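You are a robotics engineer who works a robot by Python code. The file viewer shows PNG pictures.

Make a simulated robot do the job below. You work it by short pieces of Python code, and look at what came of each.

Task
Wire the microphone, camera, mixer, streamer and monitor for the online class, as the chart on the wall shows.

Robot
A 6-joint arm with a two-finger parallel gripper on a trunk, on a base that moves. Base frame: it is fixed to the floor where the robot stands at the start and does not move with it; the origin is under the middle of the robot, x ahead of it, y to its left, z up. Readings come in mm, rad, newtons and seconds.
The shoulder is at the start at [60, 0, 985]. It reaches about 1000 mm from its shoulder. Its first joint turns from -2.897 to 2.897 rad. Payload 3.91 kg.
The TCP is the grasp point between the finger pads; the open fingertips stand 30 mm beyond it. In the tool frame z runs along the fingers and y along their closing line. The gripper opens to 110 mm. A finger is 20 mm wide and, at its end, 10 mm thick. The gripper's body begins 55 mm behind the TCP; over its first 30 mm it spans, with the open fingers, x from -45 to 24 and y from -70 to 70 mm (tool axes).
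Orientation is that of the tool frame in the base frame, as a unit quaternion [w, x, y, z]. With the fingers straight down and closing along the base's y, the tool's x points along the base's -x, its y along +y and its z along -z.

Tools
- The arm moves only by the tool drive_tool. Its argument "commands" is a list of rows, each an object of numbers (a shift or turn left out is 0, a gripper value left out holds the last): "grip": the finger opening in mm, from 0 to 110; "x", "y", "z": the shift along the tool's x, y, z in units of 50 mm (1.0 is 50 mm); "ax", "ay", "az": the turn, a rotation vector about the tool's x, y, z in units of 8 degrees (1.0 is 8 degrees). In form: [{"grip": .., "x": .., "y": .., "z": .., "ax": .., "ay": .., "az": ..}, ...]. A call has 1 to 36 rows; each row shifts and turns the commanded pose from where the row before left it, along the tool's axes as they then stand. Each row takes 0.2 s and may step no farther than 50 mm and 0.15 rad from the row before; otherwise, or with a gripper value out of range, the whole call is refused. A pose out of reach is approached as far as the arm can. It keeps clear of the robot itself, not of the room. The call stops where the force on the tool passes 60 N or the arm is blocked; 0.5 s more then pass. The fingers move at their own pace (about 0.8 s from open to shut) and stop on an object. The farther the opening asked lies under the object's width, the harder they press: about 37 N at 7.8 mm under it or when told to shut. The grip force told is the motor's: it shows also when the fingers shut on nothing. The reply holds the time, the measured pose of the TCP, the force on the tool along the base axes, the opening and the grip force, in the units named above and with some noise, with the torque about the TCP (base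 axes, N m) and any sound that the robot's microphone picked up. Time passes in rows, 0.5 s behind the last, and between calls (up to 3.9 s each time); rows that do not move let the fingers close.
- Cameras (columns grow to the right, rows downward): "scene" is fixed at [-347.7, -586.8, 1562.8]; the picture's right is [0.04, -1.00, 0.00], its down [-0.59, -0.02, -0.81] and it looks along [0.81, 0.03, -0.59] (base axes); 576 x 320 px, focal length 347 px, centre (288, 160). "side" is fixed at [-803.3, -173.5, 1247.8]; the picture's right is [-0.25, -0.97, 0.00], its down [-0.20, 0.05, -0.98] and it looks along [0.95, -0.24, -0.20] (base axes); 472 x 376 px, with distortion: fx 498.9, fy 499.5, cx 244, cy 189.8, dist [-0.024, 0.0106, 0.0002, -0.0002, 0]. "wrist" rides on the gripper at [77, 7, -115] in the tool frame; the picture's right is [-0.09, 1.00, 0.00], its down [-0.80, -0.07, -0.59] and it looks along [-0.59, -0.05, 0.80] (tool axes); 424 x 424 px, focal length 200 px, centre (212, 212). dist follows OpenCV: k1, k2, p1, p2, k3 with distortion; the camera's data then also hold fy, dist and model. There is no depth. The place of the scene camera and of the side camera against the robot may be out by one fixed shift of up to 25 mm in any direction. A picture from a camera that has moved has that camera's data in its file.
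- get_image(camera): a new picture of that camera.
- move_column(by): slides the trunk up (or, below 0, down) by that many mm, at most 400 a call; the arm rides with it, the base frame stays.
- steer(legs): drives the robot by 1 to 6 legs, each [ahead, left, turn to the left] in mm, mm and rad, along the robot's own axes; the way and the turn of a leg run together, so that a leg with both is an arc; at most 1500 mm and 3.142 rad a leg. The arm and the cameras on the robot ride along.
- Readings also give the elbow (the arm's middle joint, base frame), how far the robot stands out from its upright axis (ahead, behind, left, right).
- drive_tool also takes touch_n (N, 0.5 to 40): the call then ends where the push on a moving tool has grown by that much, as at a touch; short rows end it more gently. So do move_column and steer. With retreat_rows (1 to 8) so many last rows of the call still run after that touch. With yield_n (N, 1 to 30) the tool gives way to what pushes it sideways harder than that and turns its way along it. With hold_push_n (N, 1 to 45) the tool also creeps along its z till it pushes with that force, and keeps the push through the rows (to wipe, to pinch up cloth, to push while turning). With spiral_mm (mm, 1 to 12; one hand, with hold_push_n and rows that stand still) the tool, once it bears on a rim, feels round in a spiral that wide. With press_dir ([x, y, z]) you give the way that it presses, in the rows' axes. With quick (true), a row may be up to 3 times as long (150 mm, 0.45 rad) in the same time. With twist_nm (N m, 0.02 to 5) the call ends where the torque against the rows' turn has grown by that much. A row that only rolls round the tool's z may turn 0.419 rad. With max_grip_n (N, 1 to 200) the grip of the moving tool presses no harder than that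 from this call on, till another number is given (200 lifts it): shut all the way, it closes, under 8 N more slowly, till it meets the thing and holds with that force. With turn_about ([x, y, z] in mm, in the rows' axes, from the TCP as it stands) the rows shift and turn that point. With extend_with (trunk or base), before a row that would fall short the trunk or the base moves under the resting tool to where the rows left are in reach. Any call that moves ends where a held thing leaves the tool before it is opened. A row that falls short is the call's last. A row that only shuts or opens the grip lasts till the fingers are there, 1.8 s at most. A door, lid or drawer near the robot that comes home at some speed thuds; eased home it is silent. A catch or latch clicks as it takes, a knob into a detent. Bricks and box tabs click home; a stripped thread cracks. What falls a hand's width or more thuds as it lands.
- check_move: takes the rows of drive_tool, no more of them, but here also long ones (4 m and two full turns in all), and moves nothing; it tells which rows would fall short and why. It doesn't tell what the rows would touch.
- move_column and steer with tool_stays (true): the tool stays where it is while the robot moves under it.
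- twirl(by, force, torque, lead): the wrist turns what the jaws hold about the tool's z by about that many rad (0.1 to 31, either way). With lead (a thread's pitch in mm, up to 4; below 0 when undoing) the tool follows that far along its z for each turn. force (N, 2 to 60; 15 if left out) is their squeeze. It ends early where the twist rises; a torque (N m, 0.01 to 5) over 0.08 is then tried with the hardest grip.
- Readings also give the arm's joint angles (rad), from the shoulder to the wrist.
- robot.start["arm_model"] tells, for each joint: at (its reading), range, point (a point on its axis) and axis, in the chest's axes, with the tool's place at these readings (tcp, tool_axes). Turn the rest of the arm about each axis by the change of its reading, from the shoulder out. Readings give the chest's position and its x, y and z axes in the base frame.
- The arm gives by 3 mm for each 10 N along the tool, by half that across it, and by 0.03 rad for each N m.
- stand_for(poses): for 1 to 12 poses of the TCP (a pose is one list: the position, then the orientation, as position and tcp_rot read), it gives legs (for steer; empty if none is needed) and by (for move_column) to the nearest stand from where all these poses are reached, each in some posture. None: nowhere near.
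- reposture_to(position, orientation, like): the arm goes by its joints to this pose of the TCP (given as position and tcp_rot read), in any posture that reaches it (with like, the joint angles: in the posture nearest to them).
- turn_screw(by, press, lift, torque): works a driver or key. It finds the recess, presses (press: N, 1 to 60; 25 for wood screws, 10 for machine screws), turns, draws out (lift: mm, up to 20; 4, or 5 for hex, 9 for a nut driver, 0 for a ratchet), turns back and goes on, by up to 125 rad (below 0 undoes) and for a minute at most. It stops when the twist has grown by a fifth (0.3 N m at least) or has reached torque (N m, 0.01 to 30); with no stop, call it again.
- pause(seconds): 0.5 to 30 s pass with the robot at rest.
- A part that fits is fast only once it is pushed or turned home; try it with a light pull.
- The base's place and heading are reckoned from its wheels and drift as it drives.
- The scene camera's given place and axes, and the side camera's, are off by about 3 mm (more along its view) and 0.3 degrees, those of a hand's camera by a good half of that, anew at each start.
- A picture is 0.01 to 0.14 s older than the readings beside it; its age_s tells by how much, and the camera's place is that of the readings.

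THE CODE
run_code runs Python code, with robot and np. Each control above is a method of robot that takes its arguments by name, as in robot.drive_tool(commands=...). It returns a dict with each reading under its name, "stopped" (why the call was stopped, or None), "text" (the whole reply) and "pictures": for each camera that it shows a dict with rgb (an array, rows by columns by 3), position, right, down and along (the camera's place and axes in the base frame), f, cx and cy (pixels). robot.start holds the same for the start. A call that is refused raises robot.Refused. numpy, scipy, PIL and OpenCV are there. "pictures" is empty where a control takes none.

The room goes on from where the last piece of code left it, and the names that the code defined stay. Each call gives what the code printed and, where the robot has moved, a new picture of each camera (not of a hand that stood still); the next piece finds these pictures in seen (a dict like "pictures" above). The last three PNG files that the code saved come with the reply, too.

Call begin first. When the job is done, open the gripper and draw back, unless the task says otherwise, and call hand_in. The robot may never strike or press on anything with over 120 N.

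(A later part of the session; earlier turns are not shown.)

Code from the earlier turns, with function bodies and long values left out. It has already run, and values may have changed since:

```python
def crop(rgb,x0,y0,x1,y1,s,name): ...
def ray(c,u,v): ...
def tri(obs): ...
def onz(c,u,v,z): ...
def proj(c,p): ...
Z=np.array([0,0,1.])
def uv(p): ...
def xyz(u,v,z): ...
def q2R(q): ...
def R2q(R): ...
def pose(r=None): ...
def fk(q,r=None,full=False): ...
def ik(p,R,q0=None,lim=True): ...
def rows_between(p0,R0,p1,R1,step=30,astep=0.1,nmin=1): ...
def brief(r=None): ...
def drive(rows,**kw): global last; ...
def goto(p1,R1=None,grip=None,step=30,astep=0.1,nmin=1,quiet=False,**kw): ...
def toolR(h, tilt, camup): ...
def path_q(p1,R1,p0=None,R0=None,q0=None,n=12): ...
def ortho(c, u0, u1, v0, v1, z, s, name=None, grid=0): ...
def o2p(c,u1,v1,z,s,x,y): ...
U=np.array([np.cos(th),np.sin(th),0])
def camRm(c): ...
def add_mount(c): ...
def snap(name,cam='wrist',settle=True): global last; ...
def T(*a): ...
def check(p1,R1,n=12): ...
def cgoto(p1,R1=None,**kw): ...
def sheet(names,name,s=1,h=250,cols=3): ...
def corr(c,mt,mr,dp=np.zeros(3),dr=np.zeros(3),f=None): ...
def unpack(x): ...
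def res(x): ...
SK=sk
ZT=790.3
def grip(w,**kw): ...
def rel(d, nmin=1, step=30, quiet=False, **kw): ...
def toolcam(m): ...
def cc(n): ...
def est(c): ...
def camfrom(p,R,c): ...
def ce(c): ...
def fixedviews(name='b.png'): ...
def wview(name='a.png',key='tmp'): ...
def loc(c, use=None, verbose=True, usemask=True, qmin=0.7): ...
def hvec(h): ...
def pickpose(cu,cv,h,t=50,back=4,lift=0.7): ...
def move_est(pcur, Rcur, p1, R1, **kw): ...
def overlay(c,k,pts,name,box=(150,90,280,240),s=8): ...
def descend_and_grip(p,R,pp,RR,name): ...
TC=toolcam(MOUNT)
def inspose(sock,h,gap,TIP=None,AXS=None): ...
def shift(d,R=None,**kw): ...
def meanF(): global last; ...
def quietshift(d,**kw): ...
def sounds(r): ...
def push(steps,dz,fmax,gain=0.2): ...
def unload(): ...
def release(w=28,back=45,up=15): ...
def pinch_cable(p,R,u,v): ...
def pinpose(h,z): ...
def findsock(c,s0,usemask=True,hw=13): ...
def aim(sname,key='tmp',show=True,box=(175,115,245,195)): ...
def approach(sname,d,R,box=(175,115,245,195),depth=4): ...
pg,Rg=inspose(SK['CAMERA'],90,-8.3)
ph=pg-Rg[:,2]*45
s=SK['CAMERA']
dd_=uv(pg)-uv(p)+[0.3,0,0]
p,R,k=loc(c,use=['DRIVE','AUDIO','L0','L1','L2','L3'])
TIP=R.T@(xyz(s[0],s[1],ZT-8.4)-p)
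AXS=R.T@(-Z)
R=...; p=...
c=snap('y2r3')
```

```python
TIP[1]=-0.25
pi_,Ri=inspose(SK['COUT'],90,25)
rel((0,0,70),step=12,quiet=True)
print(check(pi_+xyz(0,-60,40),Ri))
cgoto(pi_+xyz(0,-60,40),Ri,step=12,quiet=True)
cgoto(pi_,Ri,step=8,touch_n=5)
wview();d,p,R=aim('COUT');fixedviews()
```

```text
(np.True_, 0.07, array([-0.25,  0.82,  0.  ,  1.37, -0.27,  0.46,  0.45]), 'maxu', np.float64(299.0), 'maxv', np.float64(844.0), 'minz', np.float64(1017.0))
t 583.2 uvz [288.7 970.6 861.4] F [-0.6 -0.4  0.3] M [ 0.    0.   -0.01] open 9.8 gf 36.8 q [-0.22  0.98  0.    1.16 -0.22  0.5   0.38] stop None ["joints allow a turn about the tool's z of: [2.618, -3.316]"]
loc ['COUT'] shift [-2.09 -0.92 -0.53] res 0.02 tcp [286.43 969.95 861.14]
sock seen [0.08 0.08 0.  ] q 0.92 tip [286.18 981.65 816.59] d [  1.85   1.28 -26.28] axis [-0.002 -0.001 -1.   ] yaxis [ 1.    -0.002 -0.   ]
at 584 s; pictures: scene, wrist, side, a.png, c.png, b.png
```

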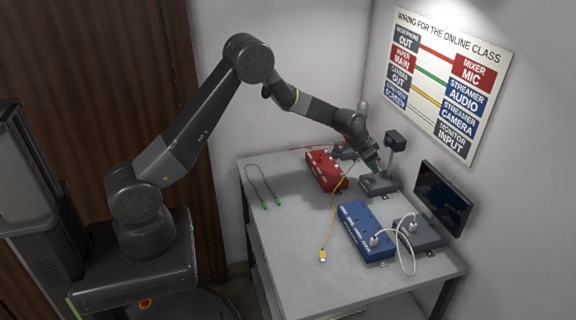

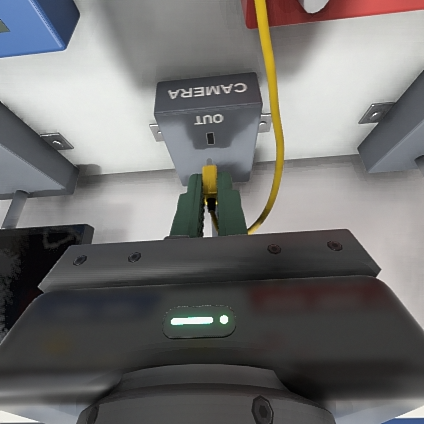

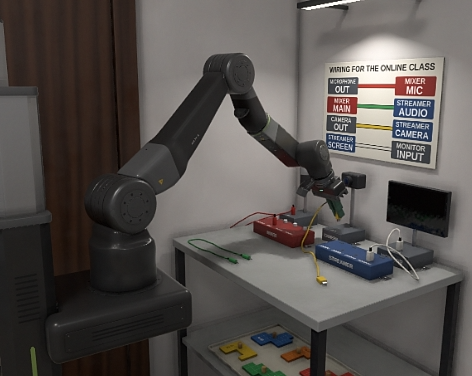

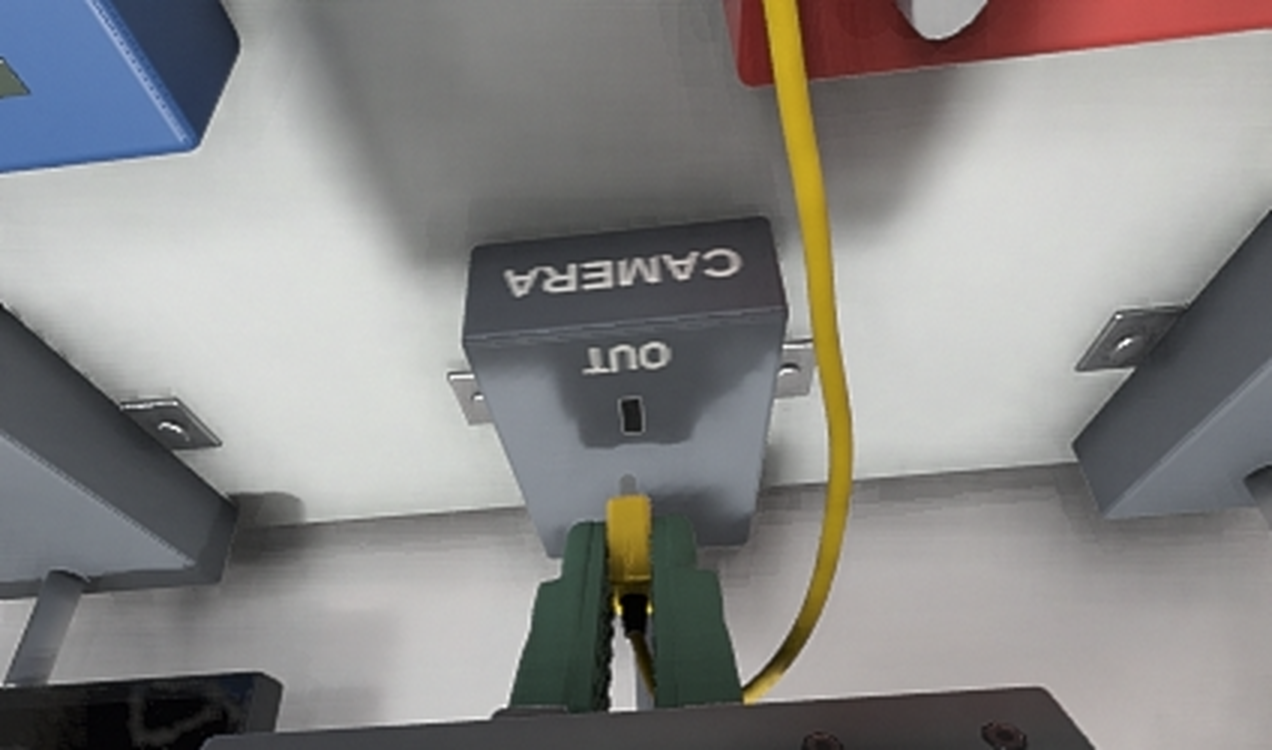

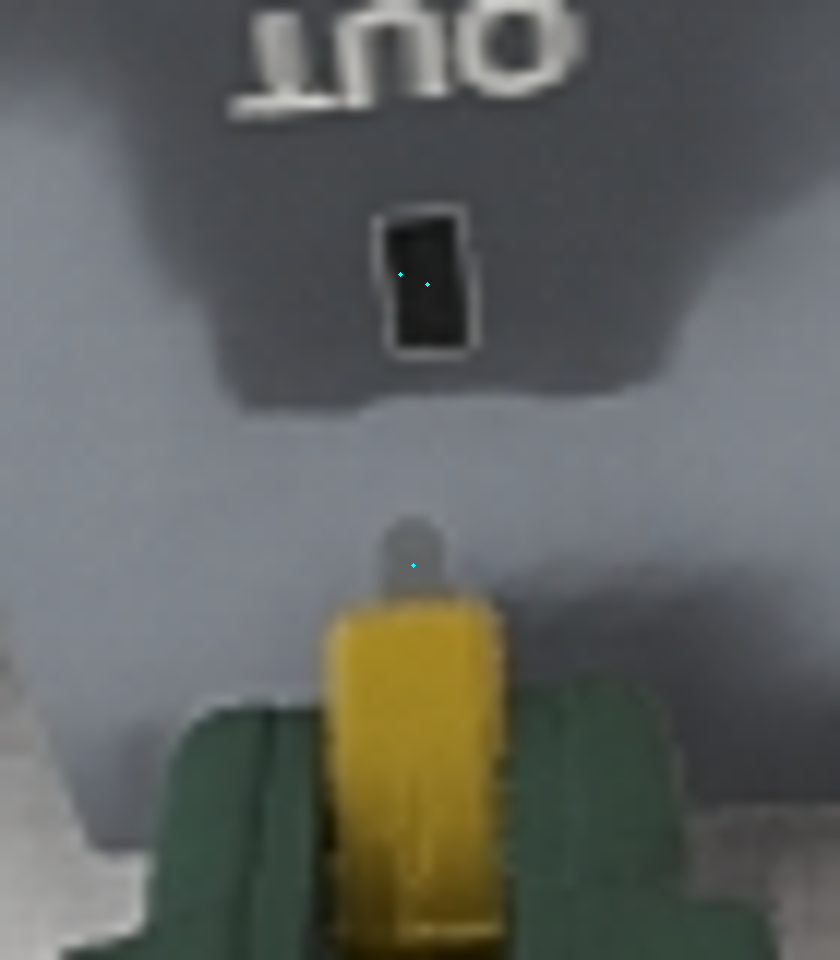

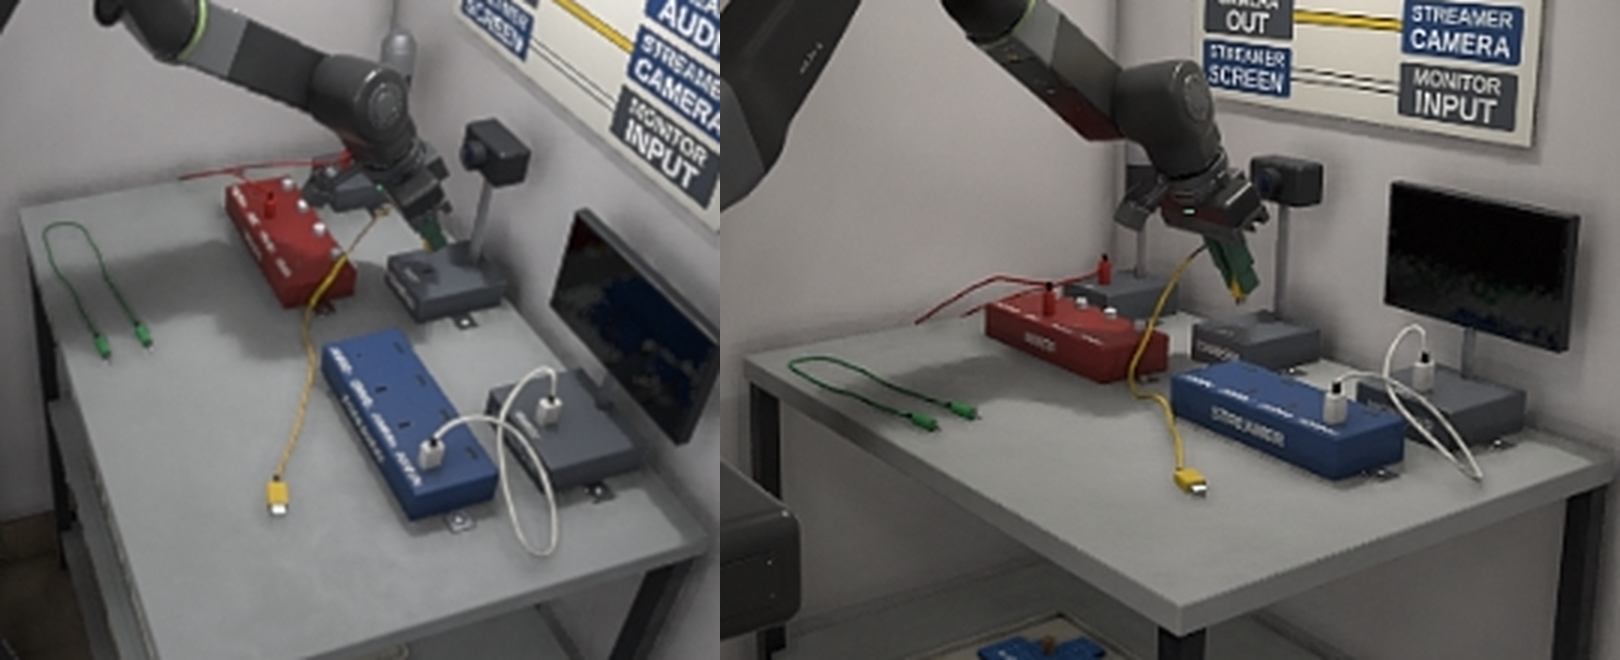

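```python
shift([d[0],d[1],d[2]+13],R,step=4)
d,p,R=aim('COUT');d1=d.copy()
shift([d[0],d[1],-3],R,step=3)
d,p,R=aim('COUT')
```

```text
t 585.4 uvz [291.9 972.4 847.9] F [ 0.3  0.1 -1.3] M [ 0.    0.02 -0.01] open 9.8 gf 37.3 q [-0.23  1.01  0.    1.15 -0.23  0.48  0.4 ] stop None ["joints allow a turn about the tool's z of: [2.618, -3.316]"]
loc ['COUT'] shift [-1.43 -0.61 -0.4 ] res 0.02 tcp [289.21 971.53 848.44]
sock seen [0. 0. 0.] q 0.85 tip [288.95 983.26 803.89] d [ -1.    -0.41 -13.58] axis [-0.002 -0.001 -1.   ] yaxis [ 1.    -0.001 -0.001]
t 586.6 uvz [290.1 972.6 845.8] F [-0.6  0.1 -0.5] M [ 0.02  0.04 -0.03] open 9.8 gf 37.3 q [-0.23  1.01  0.    1.16 -0.24  0.48  0.4 ] stop None ["joints allow a turn about the tool's z of: [2.618, -3.316]"]
loc ['COUT'] shift [-0.83 -0.28 -0.18] res 0.01 tcp [288.62 971.22 845.18]
sock seen [0. 0. 0.] q 0.92 tip [288.36 982.94 800.63] d [ -0.42  -0.09 -10.33] axis [-0.002 -0.001 -1.   ] yaxis [ 1.    -0.001 -0.   ]
at 587 s; pictures: scene, wrist, side, c.png
```

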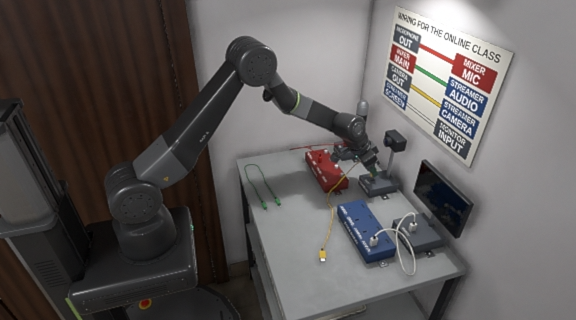

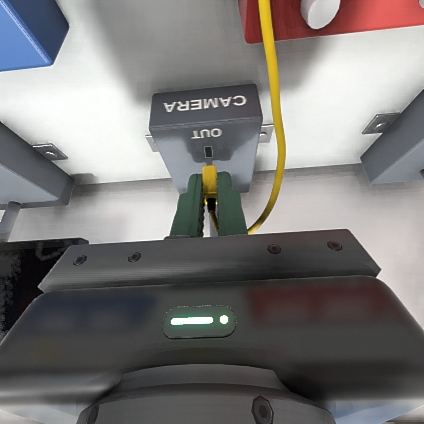

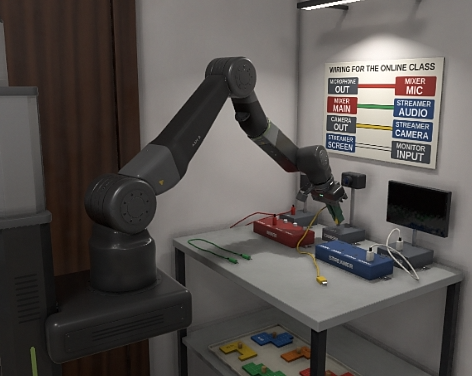

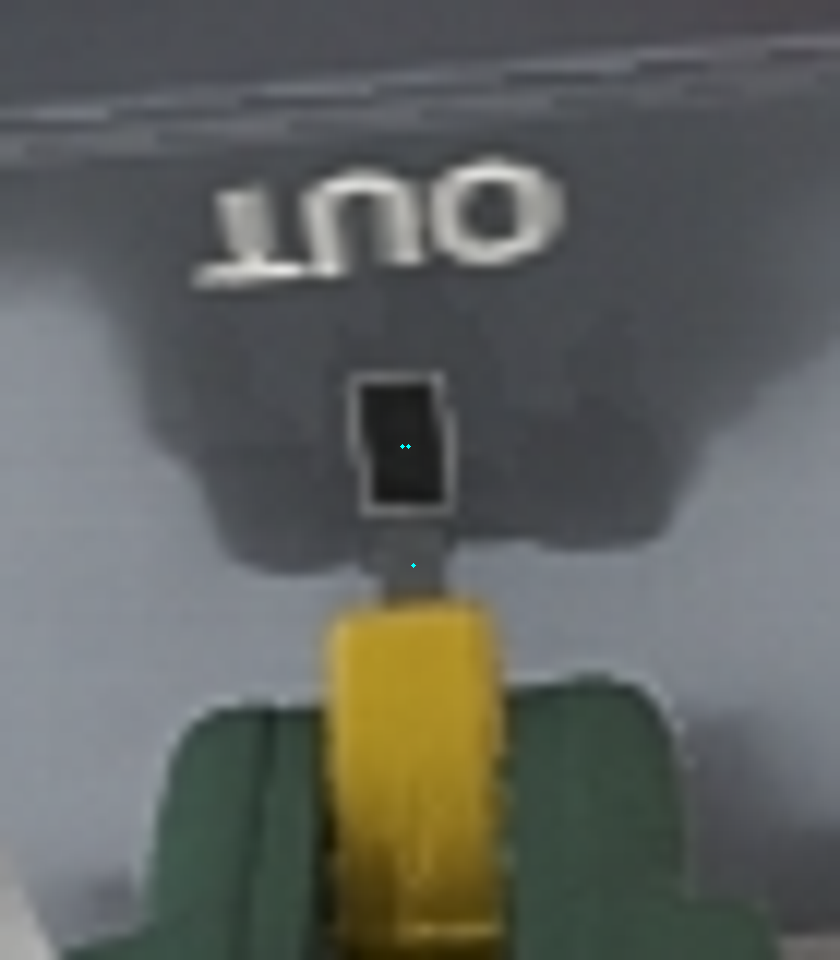

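```python
shift([d[0],d[1],-6],R,nmin=4)
shift([0,0,-8.3],R,nmin=10,touch_n=6)
F=meanF();p,R=pose();print(F,uv(p+R@TIP))
if uv(p+R@TIP)[2]<789.3: push(9,2,15)
d,p,R=aim('COUT')
```

```text
t 588.1 uvz [291.3 972.9 839.3] F [-0.3  0.2  0. ] M [ 0.01 -0.01  0.05] open 9.8 gf 36.9 q [-0.23  1.02  0.    1.16 -0.24  0.46  0.41] stop None ["joints allow a turn about the tool's z of: [2.618, -3.316]"]
t 590.4 uvz [290.  971.8 830.8] F [ 0.2 -0.3  2.9] M [-0.06 -0.01 -0.03] open 9.8 gf 36.6 q [-0.22  1.03  0.    1.16 -0.24  0.44  0.4 ] stop None ["joints allow a turn about the tool's z of: [2.618, -3.316]"]
[0.048 0.182 3.3  ] [290.109 983.851 786.309]
0 tip [290.7 984.2 787.1] F [-0.3 -0.4  4.4] M [-0.04  0.01 -0.01] [] None
1 tip [290.7 984.3 786.6] F [-1.2 -0.9  7.4] M [-0.03 -0.07 -0.02] [] None
2 tip [289.7 984.6 784.7] F [ 0.3 -1.4  9.8] M [-0.07  0.01  0.01] [] None
3 tip [290.  984.4 783.6] F [ 0.4 -0.6  7.5] M [-0.07 -0.01  0.02] [] None
4 tip [289.8 983.8 781.4] F [ 0.6 -0.6  8.1] M [-0.05  0.    0.02] ['heard: snap'] None
5 tip [289.9 983.7 781.5] F [-0.3  1.  11.4] M [-0.15 -0.03 -0.01] [] None
6 tip [289.9 983.7 781.4] F [ 0.  -1.3 14.8] M [-0.07 -0.03  0.  ] [] None
7 tip [289.9 983.8 781.4] F [ 0.2 -1.8 18.2] M [-0.07 -0.05  0.  ] [] None
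loc [] shift [0. 0. 0.] res None tcp [289.13 971.55 825.9 ]
sock seen [0.75 1.25 0.  ] q 0.44 tip [289.24 983.8  781.49] d [-1.29 -0.96  8.81] axis [ 0.006  0.011 -1.   ] yaxis [ 1.    -0.003  0.007]
at 607 s; pictures: scene, wrist, side, c.png
```

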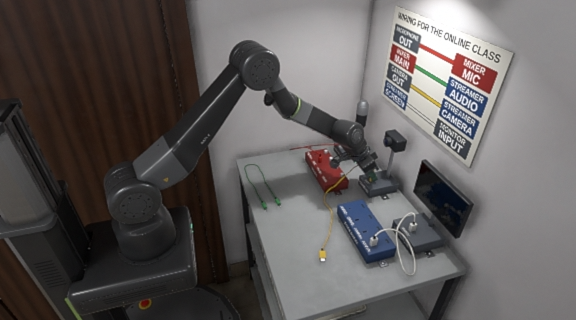

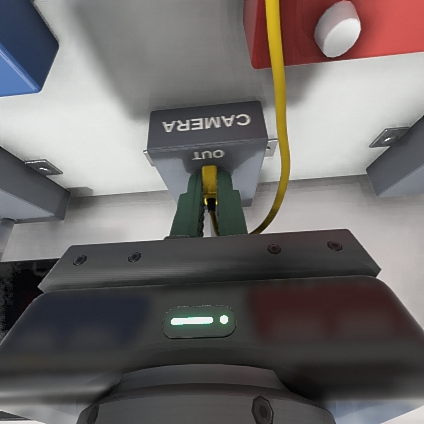

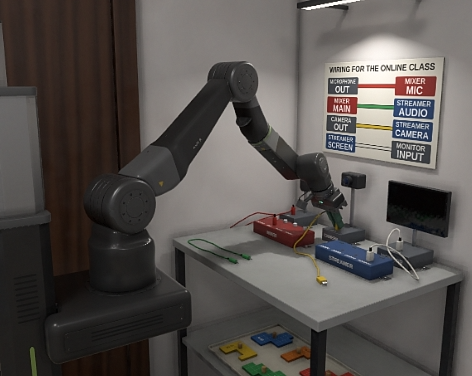

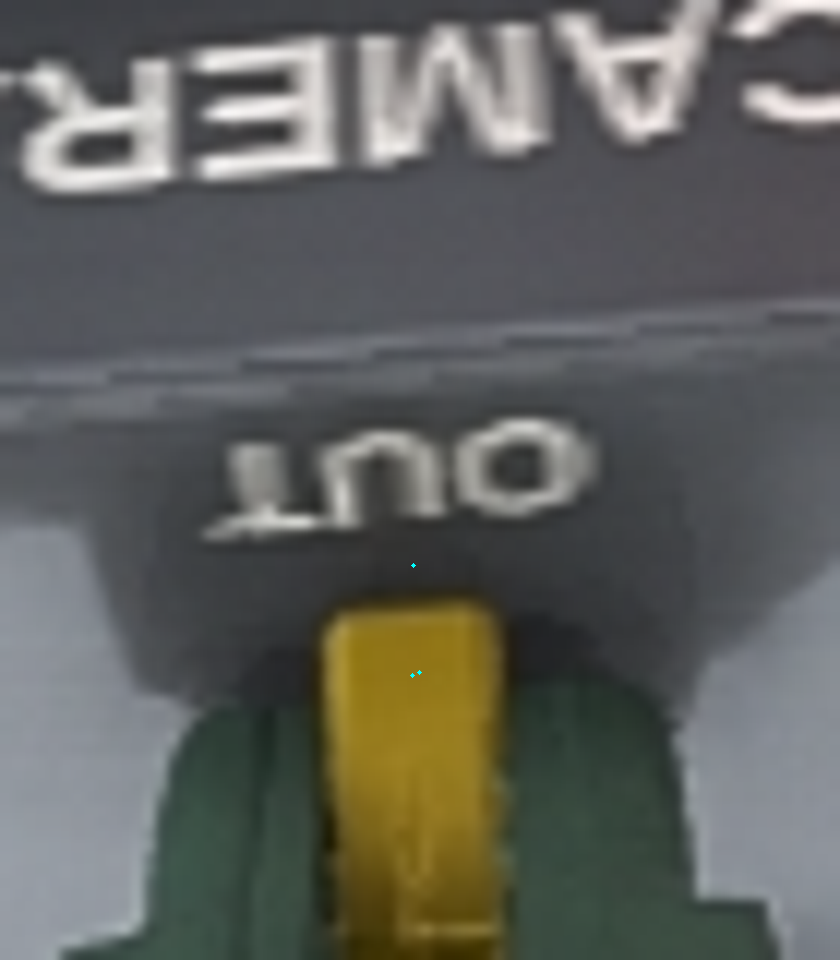

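```python
def unload():
    for i in range(6):
        F=meanF()
        if F[2]<4: break
        quietshift([np.clip(F[0]*0.15,-.5,.5),np.clip(F[1]*0.15,-.5,.5),np.clip((F[2]-2)*0.3,0.8,4)],nmin=3)
    print('unloaded',F.round(1))
release(w=22,back=65,up=5)
c=wview('c.png','y2done')
cgoto(xyz(250,880,940),toolR(90,15,False),step=15,quiet=True)
cgoto(xyz(120,720,910),toolR(178,5,True),step=20,quiet=True,grip=34)
pp,RR=pickpose(69,711,178,t=47,back=4.5)
cgoto(pp+28*Z,RR,step=15)
c=wview('a.png','y1a');p,R,k=loc(c)
ortho(k,25,125,675,755,761.3,12,'b.png',10);
```

```text
unloaded [-0.   2.7  3.4]
t 616.7 uvz [290.  939.5 883.7] F [-0.4 -0.1 -1.1] M [0.   0.   0.01] open 21.9 gf 0.1 q [-0.24  0.89  0.    1.27 -0.24  0.47  0.42] stop None ["joints allow a turn about the tool's z of: [2.618, -3.316]"]
t 625.5 uvz [ 89.5 711.  809. ] F [ 0.1  0.3 -0.8] M [ 0.03 -0.01  0.  ] open 33.8 gf 0.0 q [-0.1   0.93  0.    1.86 -1.21  0.9  -0.45] stop None ["joints allow a turn about the tool's z of: [3.316, -2.443]"]
loc ['CAMERA'] shift [-1.78 -1.09 -0.63] res 0.01 tcp [ 86.63 709.35 807.8 ]
at 626 s; pictures: scene, wrist, side, c.png, a.png, b.png
```

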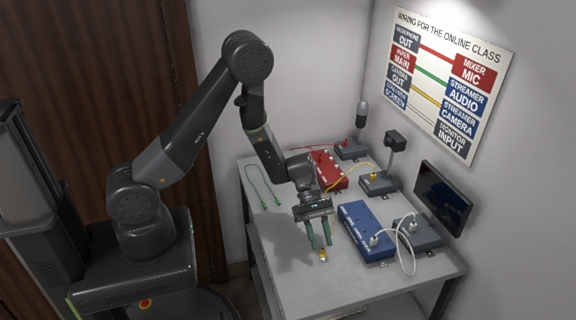

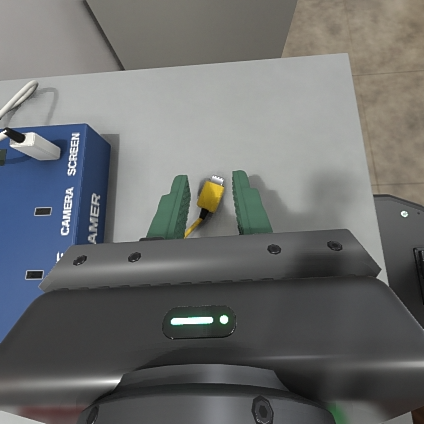

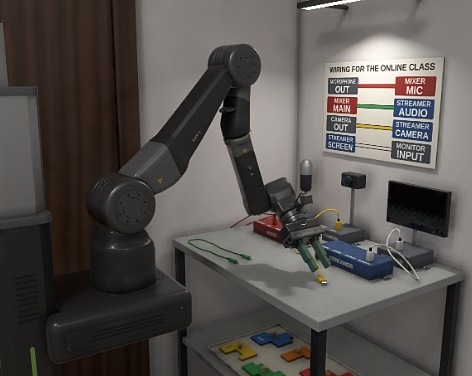

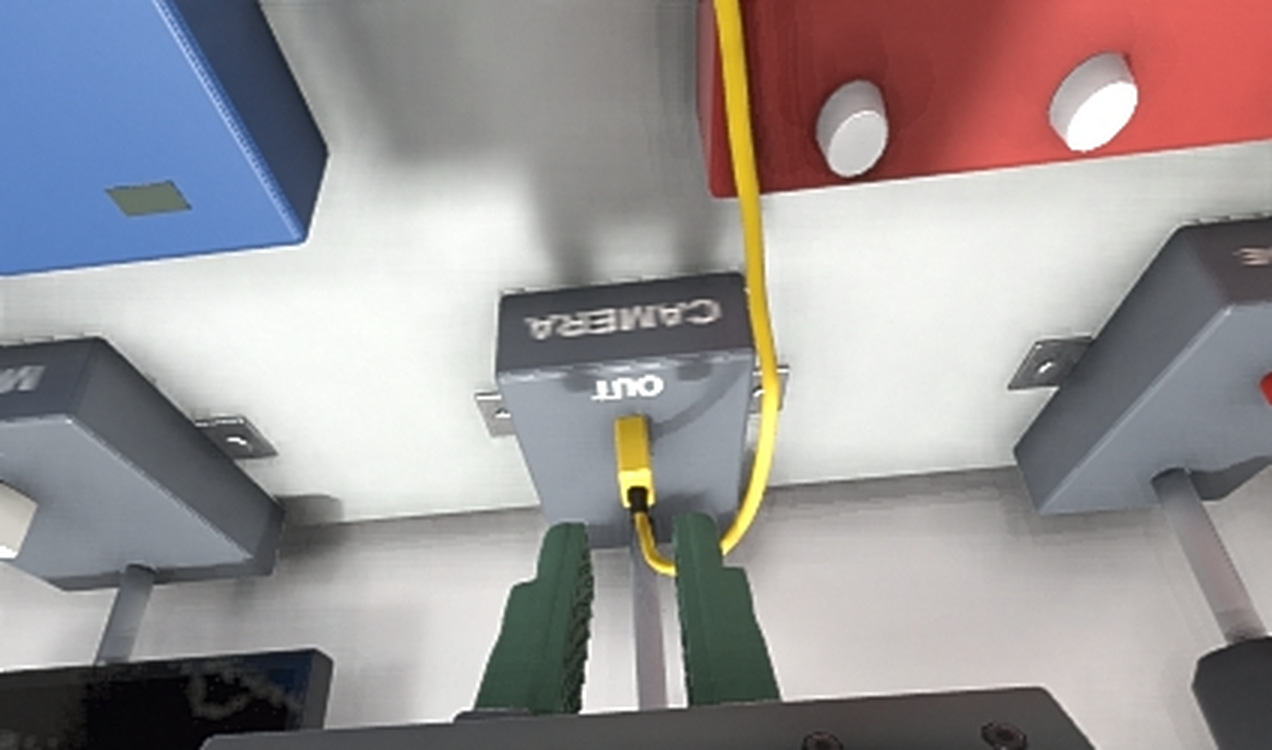

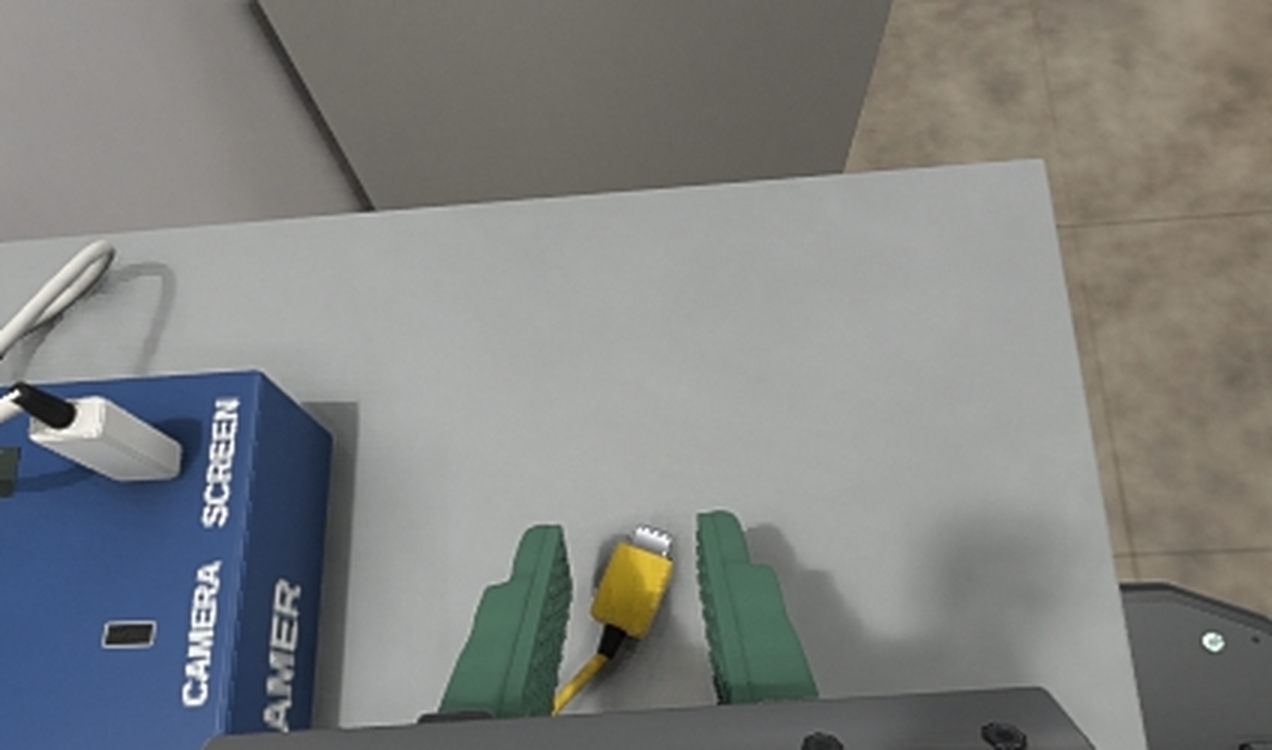

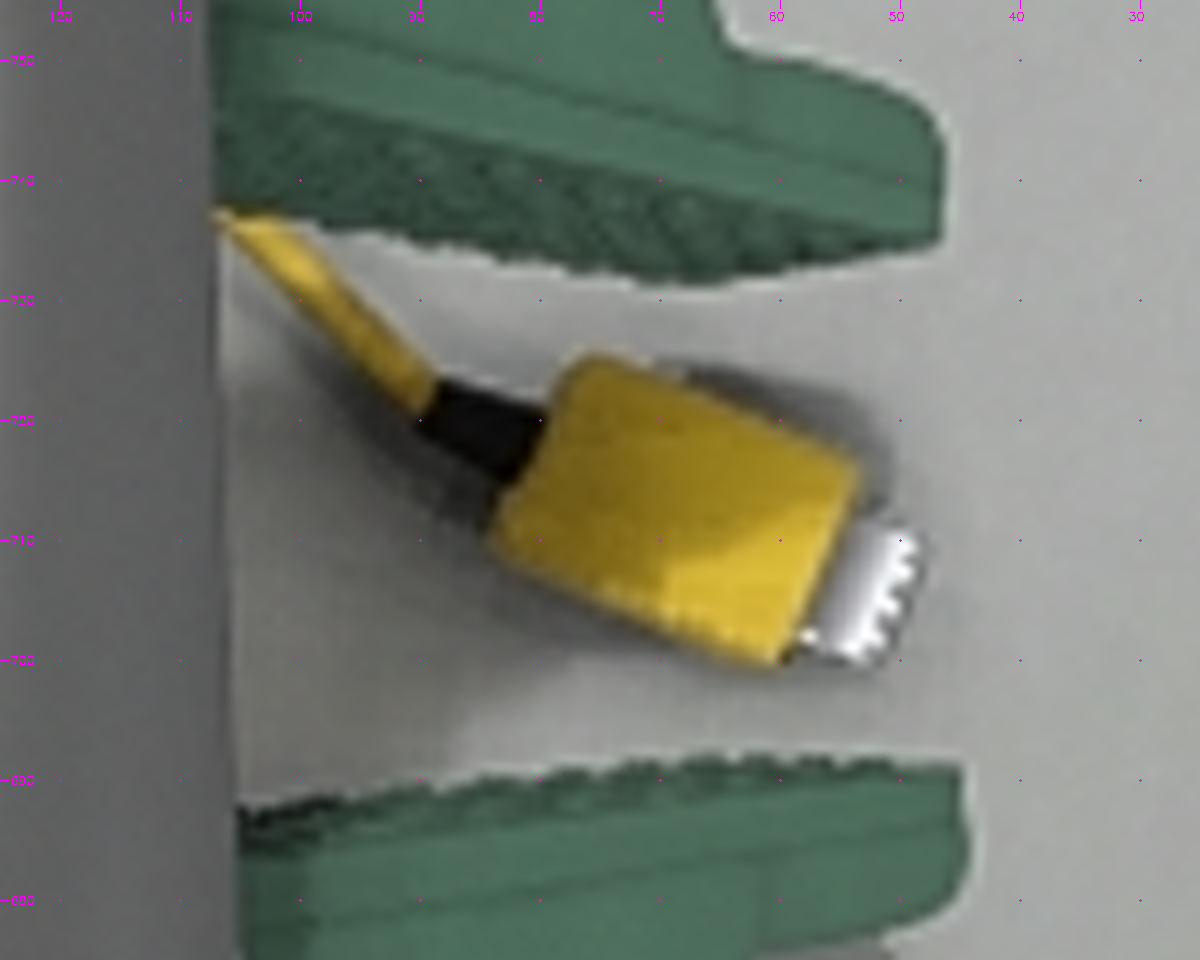

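```python
pp,RR=pickpose(68.2,712.5,202.7,t=47,back=4.5);print(check(pp+22*Z,RR))
move_est(p,R,pp+22*Z,RR,step=10,astep=0.06)
c=snap('y1b');p,R,k=loc(c)
ortho(k,25,125,675,755,761.3,12,'b.png',10);
```

```text
(np.True_, 0.05, array([-0.11,  1.02,  0.  ,  1.58, -0.78,  1.15, -0.52]), 'maxu', np.float64(255.0), 'maxv', np.float64(778.0), 'minz', np.float64(893.0))
t 628.1 uvz [ 86.9 720.9 800.8] F [0.3 0.4 0.6] M [ 0.04 -0.01  0.02] open 33.8 gf 0.0 q [-0.11  1.03  0.    1.58 -0.78  1.16 -0.52] stop None ["joints allow a turn about the tool's z of: [3.491, -2.443]"]
loc [] shift [0. 0. 0.] res None tcp [ 86.38 720.16 800.38]
at 629 s; pictures: scene, wrist, side, b.png
```

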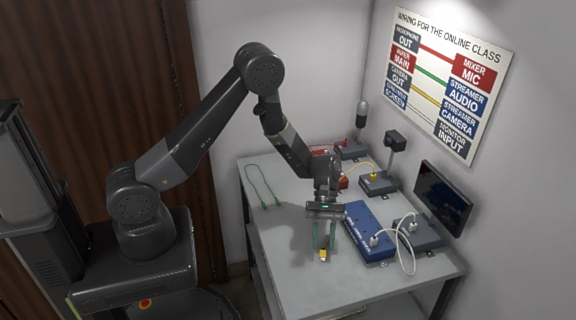

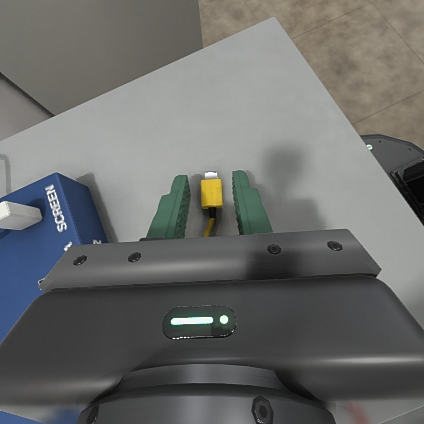

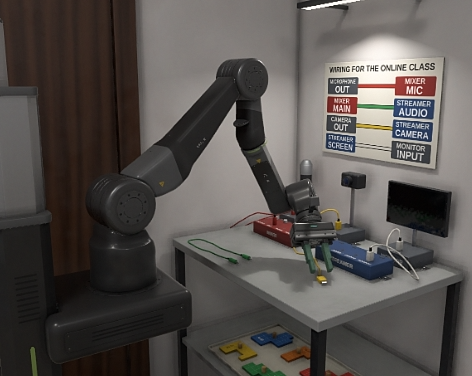

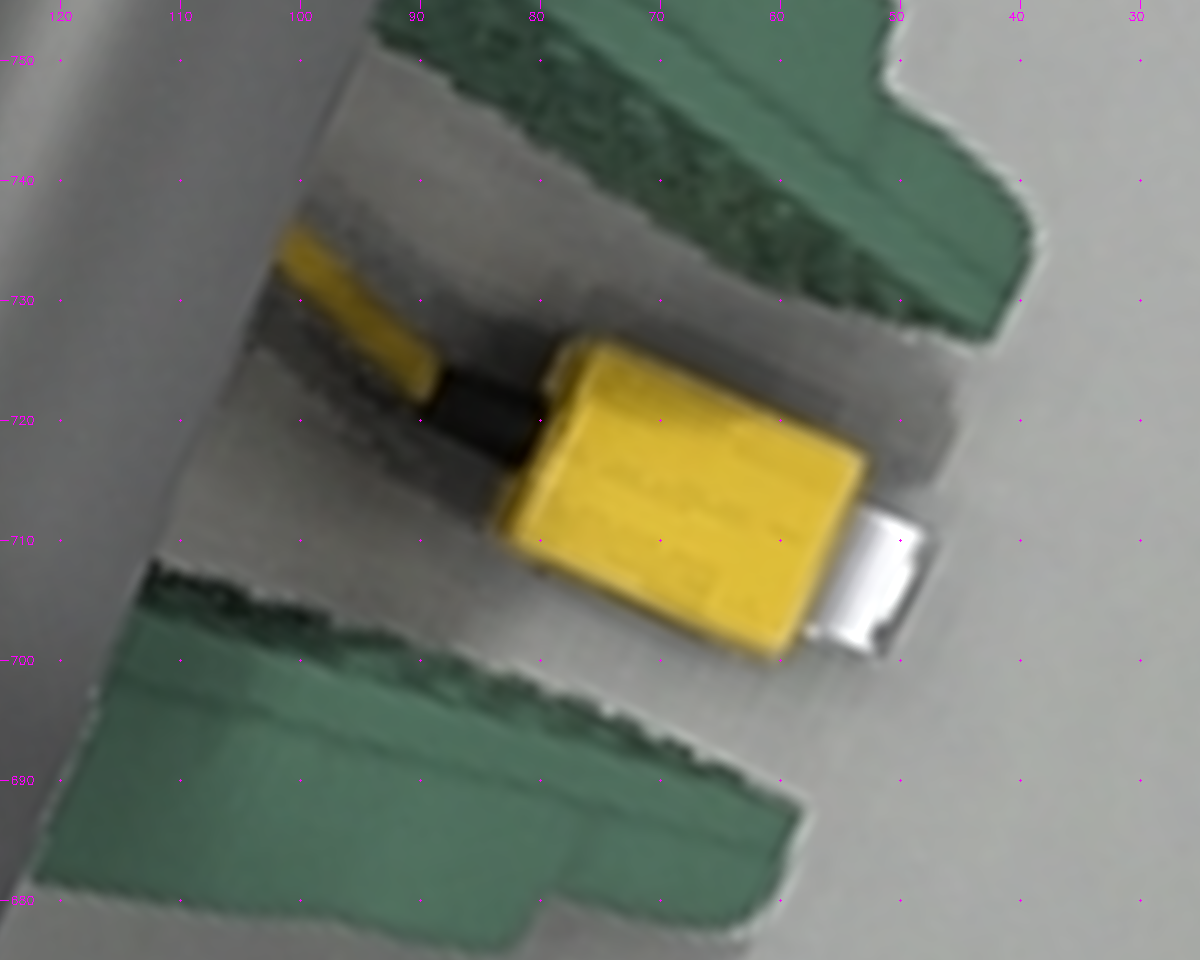

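```python
pp,RR=pickpose(67.6,713.2,203.5,t=47,back=4.5)
c,p,R,k=descend_and_grip(p,R,pp,RR,'y1')
ortho(k,25,125,685,745,757,12,'b.png',10);
```

```text
t 629.6 uvz [ 87.8 721.8 782.1] F [ 0.4  0.2 -0.8] M [0.   0.02 0.  ] open 33.8 gf 0.2 q [-0.11  1.06  0.    1.57 -0.78  1.14 -0.49] stop None ["joints allow a turn about the tool's z of: [3.491, -2.443]"]
t 632.5 uvz [ 87.3 721.7 776.6] F [-0.7 -1.6  1.5] M [ 0.05 -0.03 -0.03] open 33.5 gf 0.1 q [-0.11  1.07  0.    1.56 -0.78  1.14 -0.48] stop stopped in row 12: the force on the tool changed by as much as was asked; the commanded pose now lies on the row's line, as far along as the tool got ["joints allow a turn about the tool's z of: [3.491, -2.443]", "stopped in row 12: the force on the tool changed by as much as was asked; the commanded pose now lies on the row's line, as far along as the tool got"]
loc [] shift [0. 0. 0.] res None tcp [ 86.78 721.48 777.04]
loc [] shift [0. 0. 0.] res None tcp [ 87.15 721.34 777.42]
t 634.7 uvz [ 86.5 722.1 777.9] F [-0.8  0.4  1.4] M [ 0.03 -0.   -0.03] open 17.8 gf 36.7 q [-0.11  1.07  0.    1.56 -0.78  1.14 -0.49] stop None ['mean force: [0.04, -0.2, 0.78]', "joints allow a turn about the tool's z of: [3.491, -2.443]"]
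loc [] shift [0. 0. 0.] res None tcp [ 86.39 721.91 778.2 ]
at 635 s; pictures: scene, wrist, side, b.png
```

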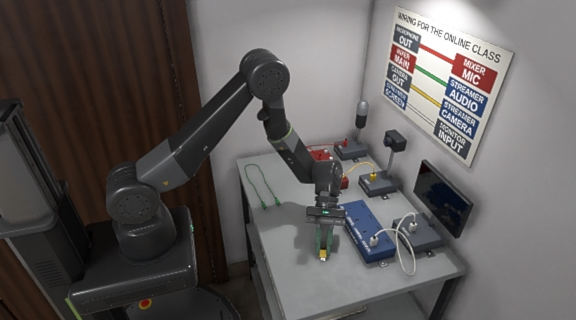

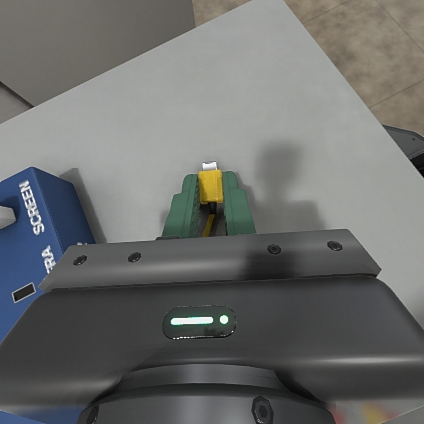

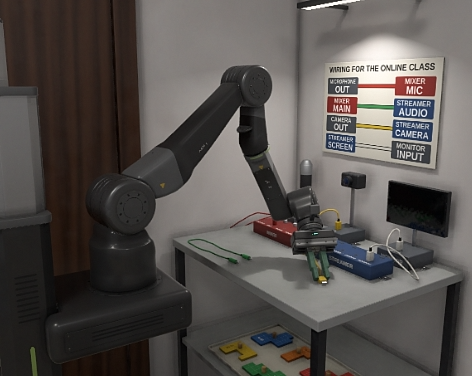

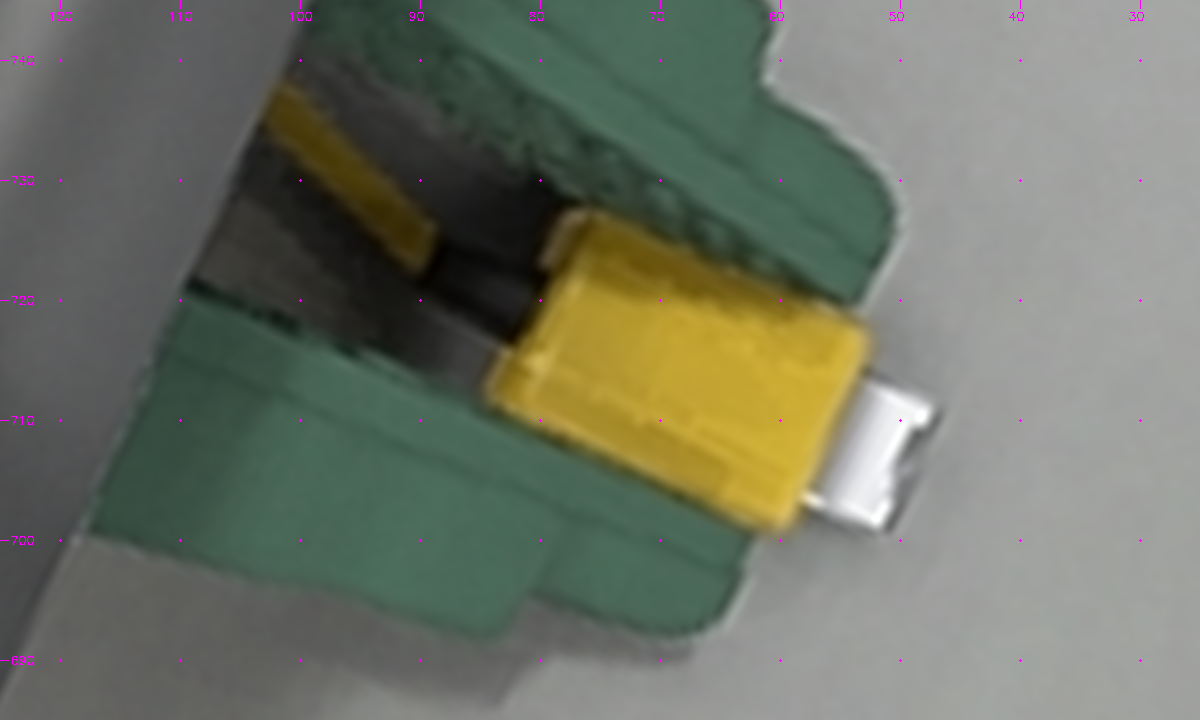

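```python
TIP=R.T@(xyz(48.3,705.5,755.8)-p);AXS=R.T@hvec(203.5);print(TIP,AXS)
TIP[1]=-0.15;AXS[1]=0;AXS/=np.linalg.norm(AXS)
rel((10,5,70),step=10,quiet=True)
cgoto(xyz(100,760,930),toolR(190,0,True),step=15,quiet=True)
pi_,Ri=inspose(SK['CAMERA'],0,30)
cgoto(pi_+xyz(10,10,60),Ri,step=12,quiet=True)
cgoto(pi_,Ri,step=10)
wview();d,p,R=aim('CAMERA',box=(175,105,245,185));fixedviews()
```

```text
[11.813 -0.461 45.632] [ 0.681 -0.008  0.733]
t 643.4 uvz [ 60.1 848.7 861.6] F [-0.3 -0.5 -0.2] M [-0.03 -0.02  0.  ] open 17.8 gf 37.5 q [ 0.38  1.09  0.    0.85  0.68  1.54 -2.09] stop None ["joints allow a turn about the tool's z of: [5.061, -0.873]"]
loc ['DRIVE', 'L0', 'L1', 'L2', 'L3'] shift [-1.02 -1.18  0.14] res 0.16 tcp [ 57.64 847.43 862.14]
sock seen [ 0.25 -3.75  0.  ] q 0.43 tip [ 79.77 847.65 820.52] d [  3.59   0.67 -30.22] axis [-0.006 -0.001 -1.   ] yaxis [ 0.005 -1.     0.001]
at 644 s; pictures: scene, wrist, side, a.png, c.png, b.png
```

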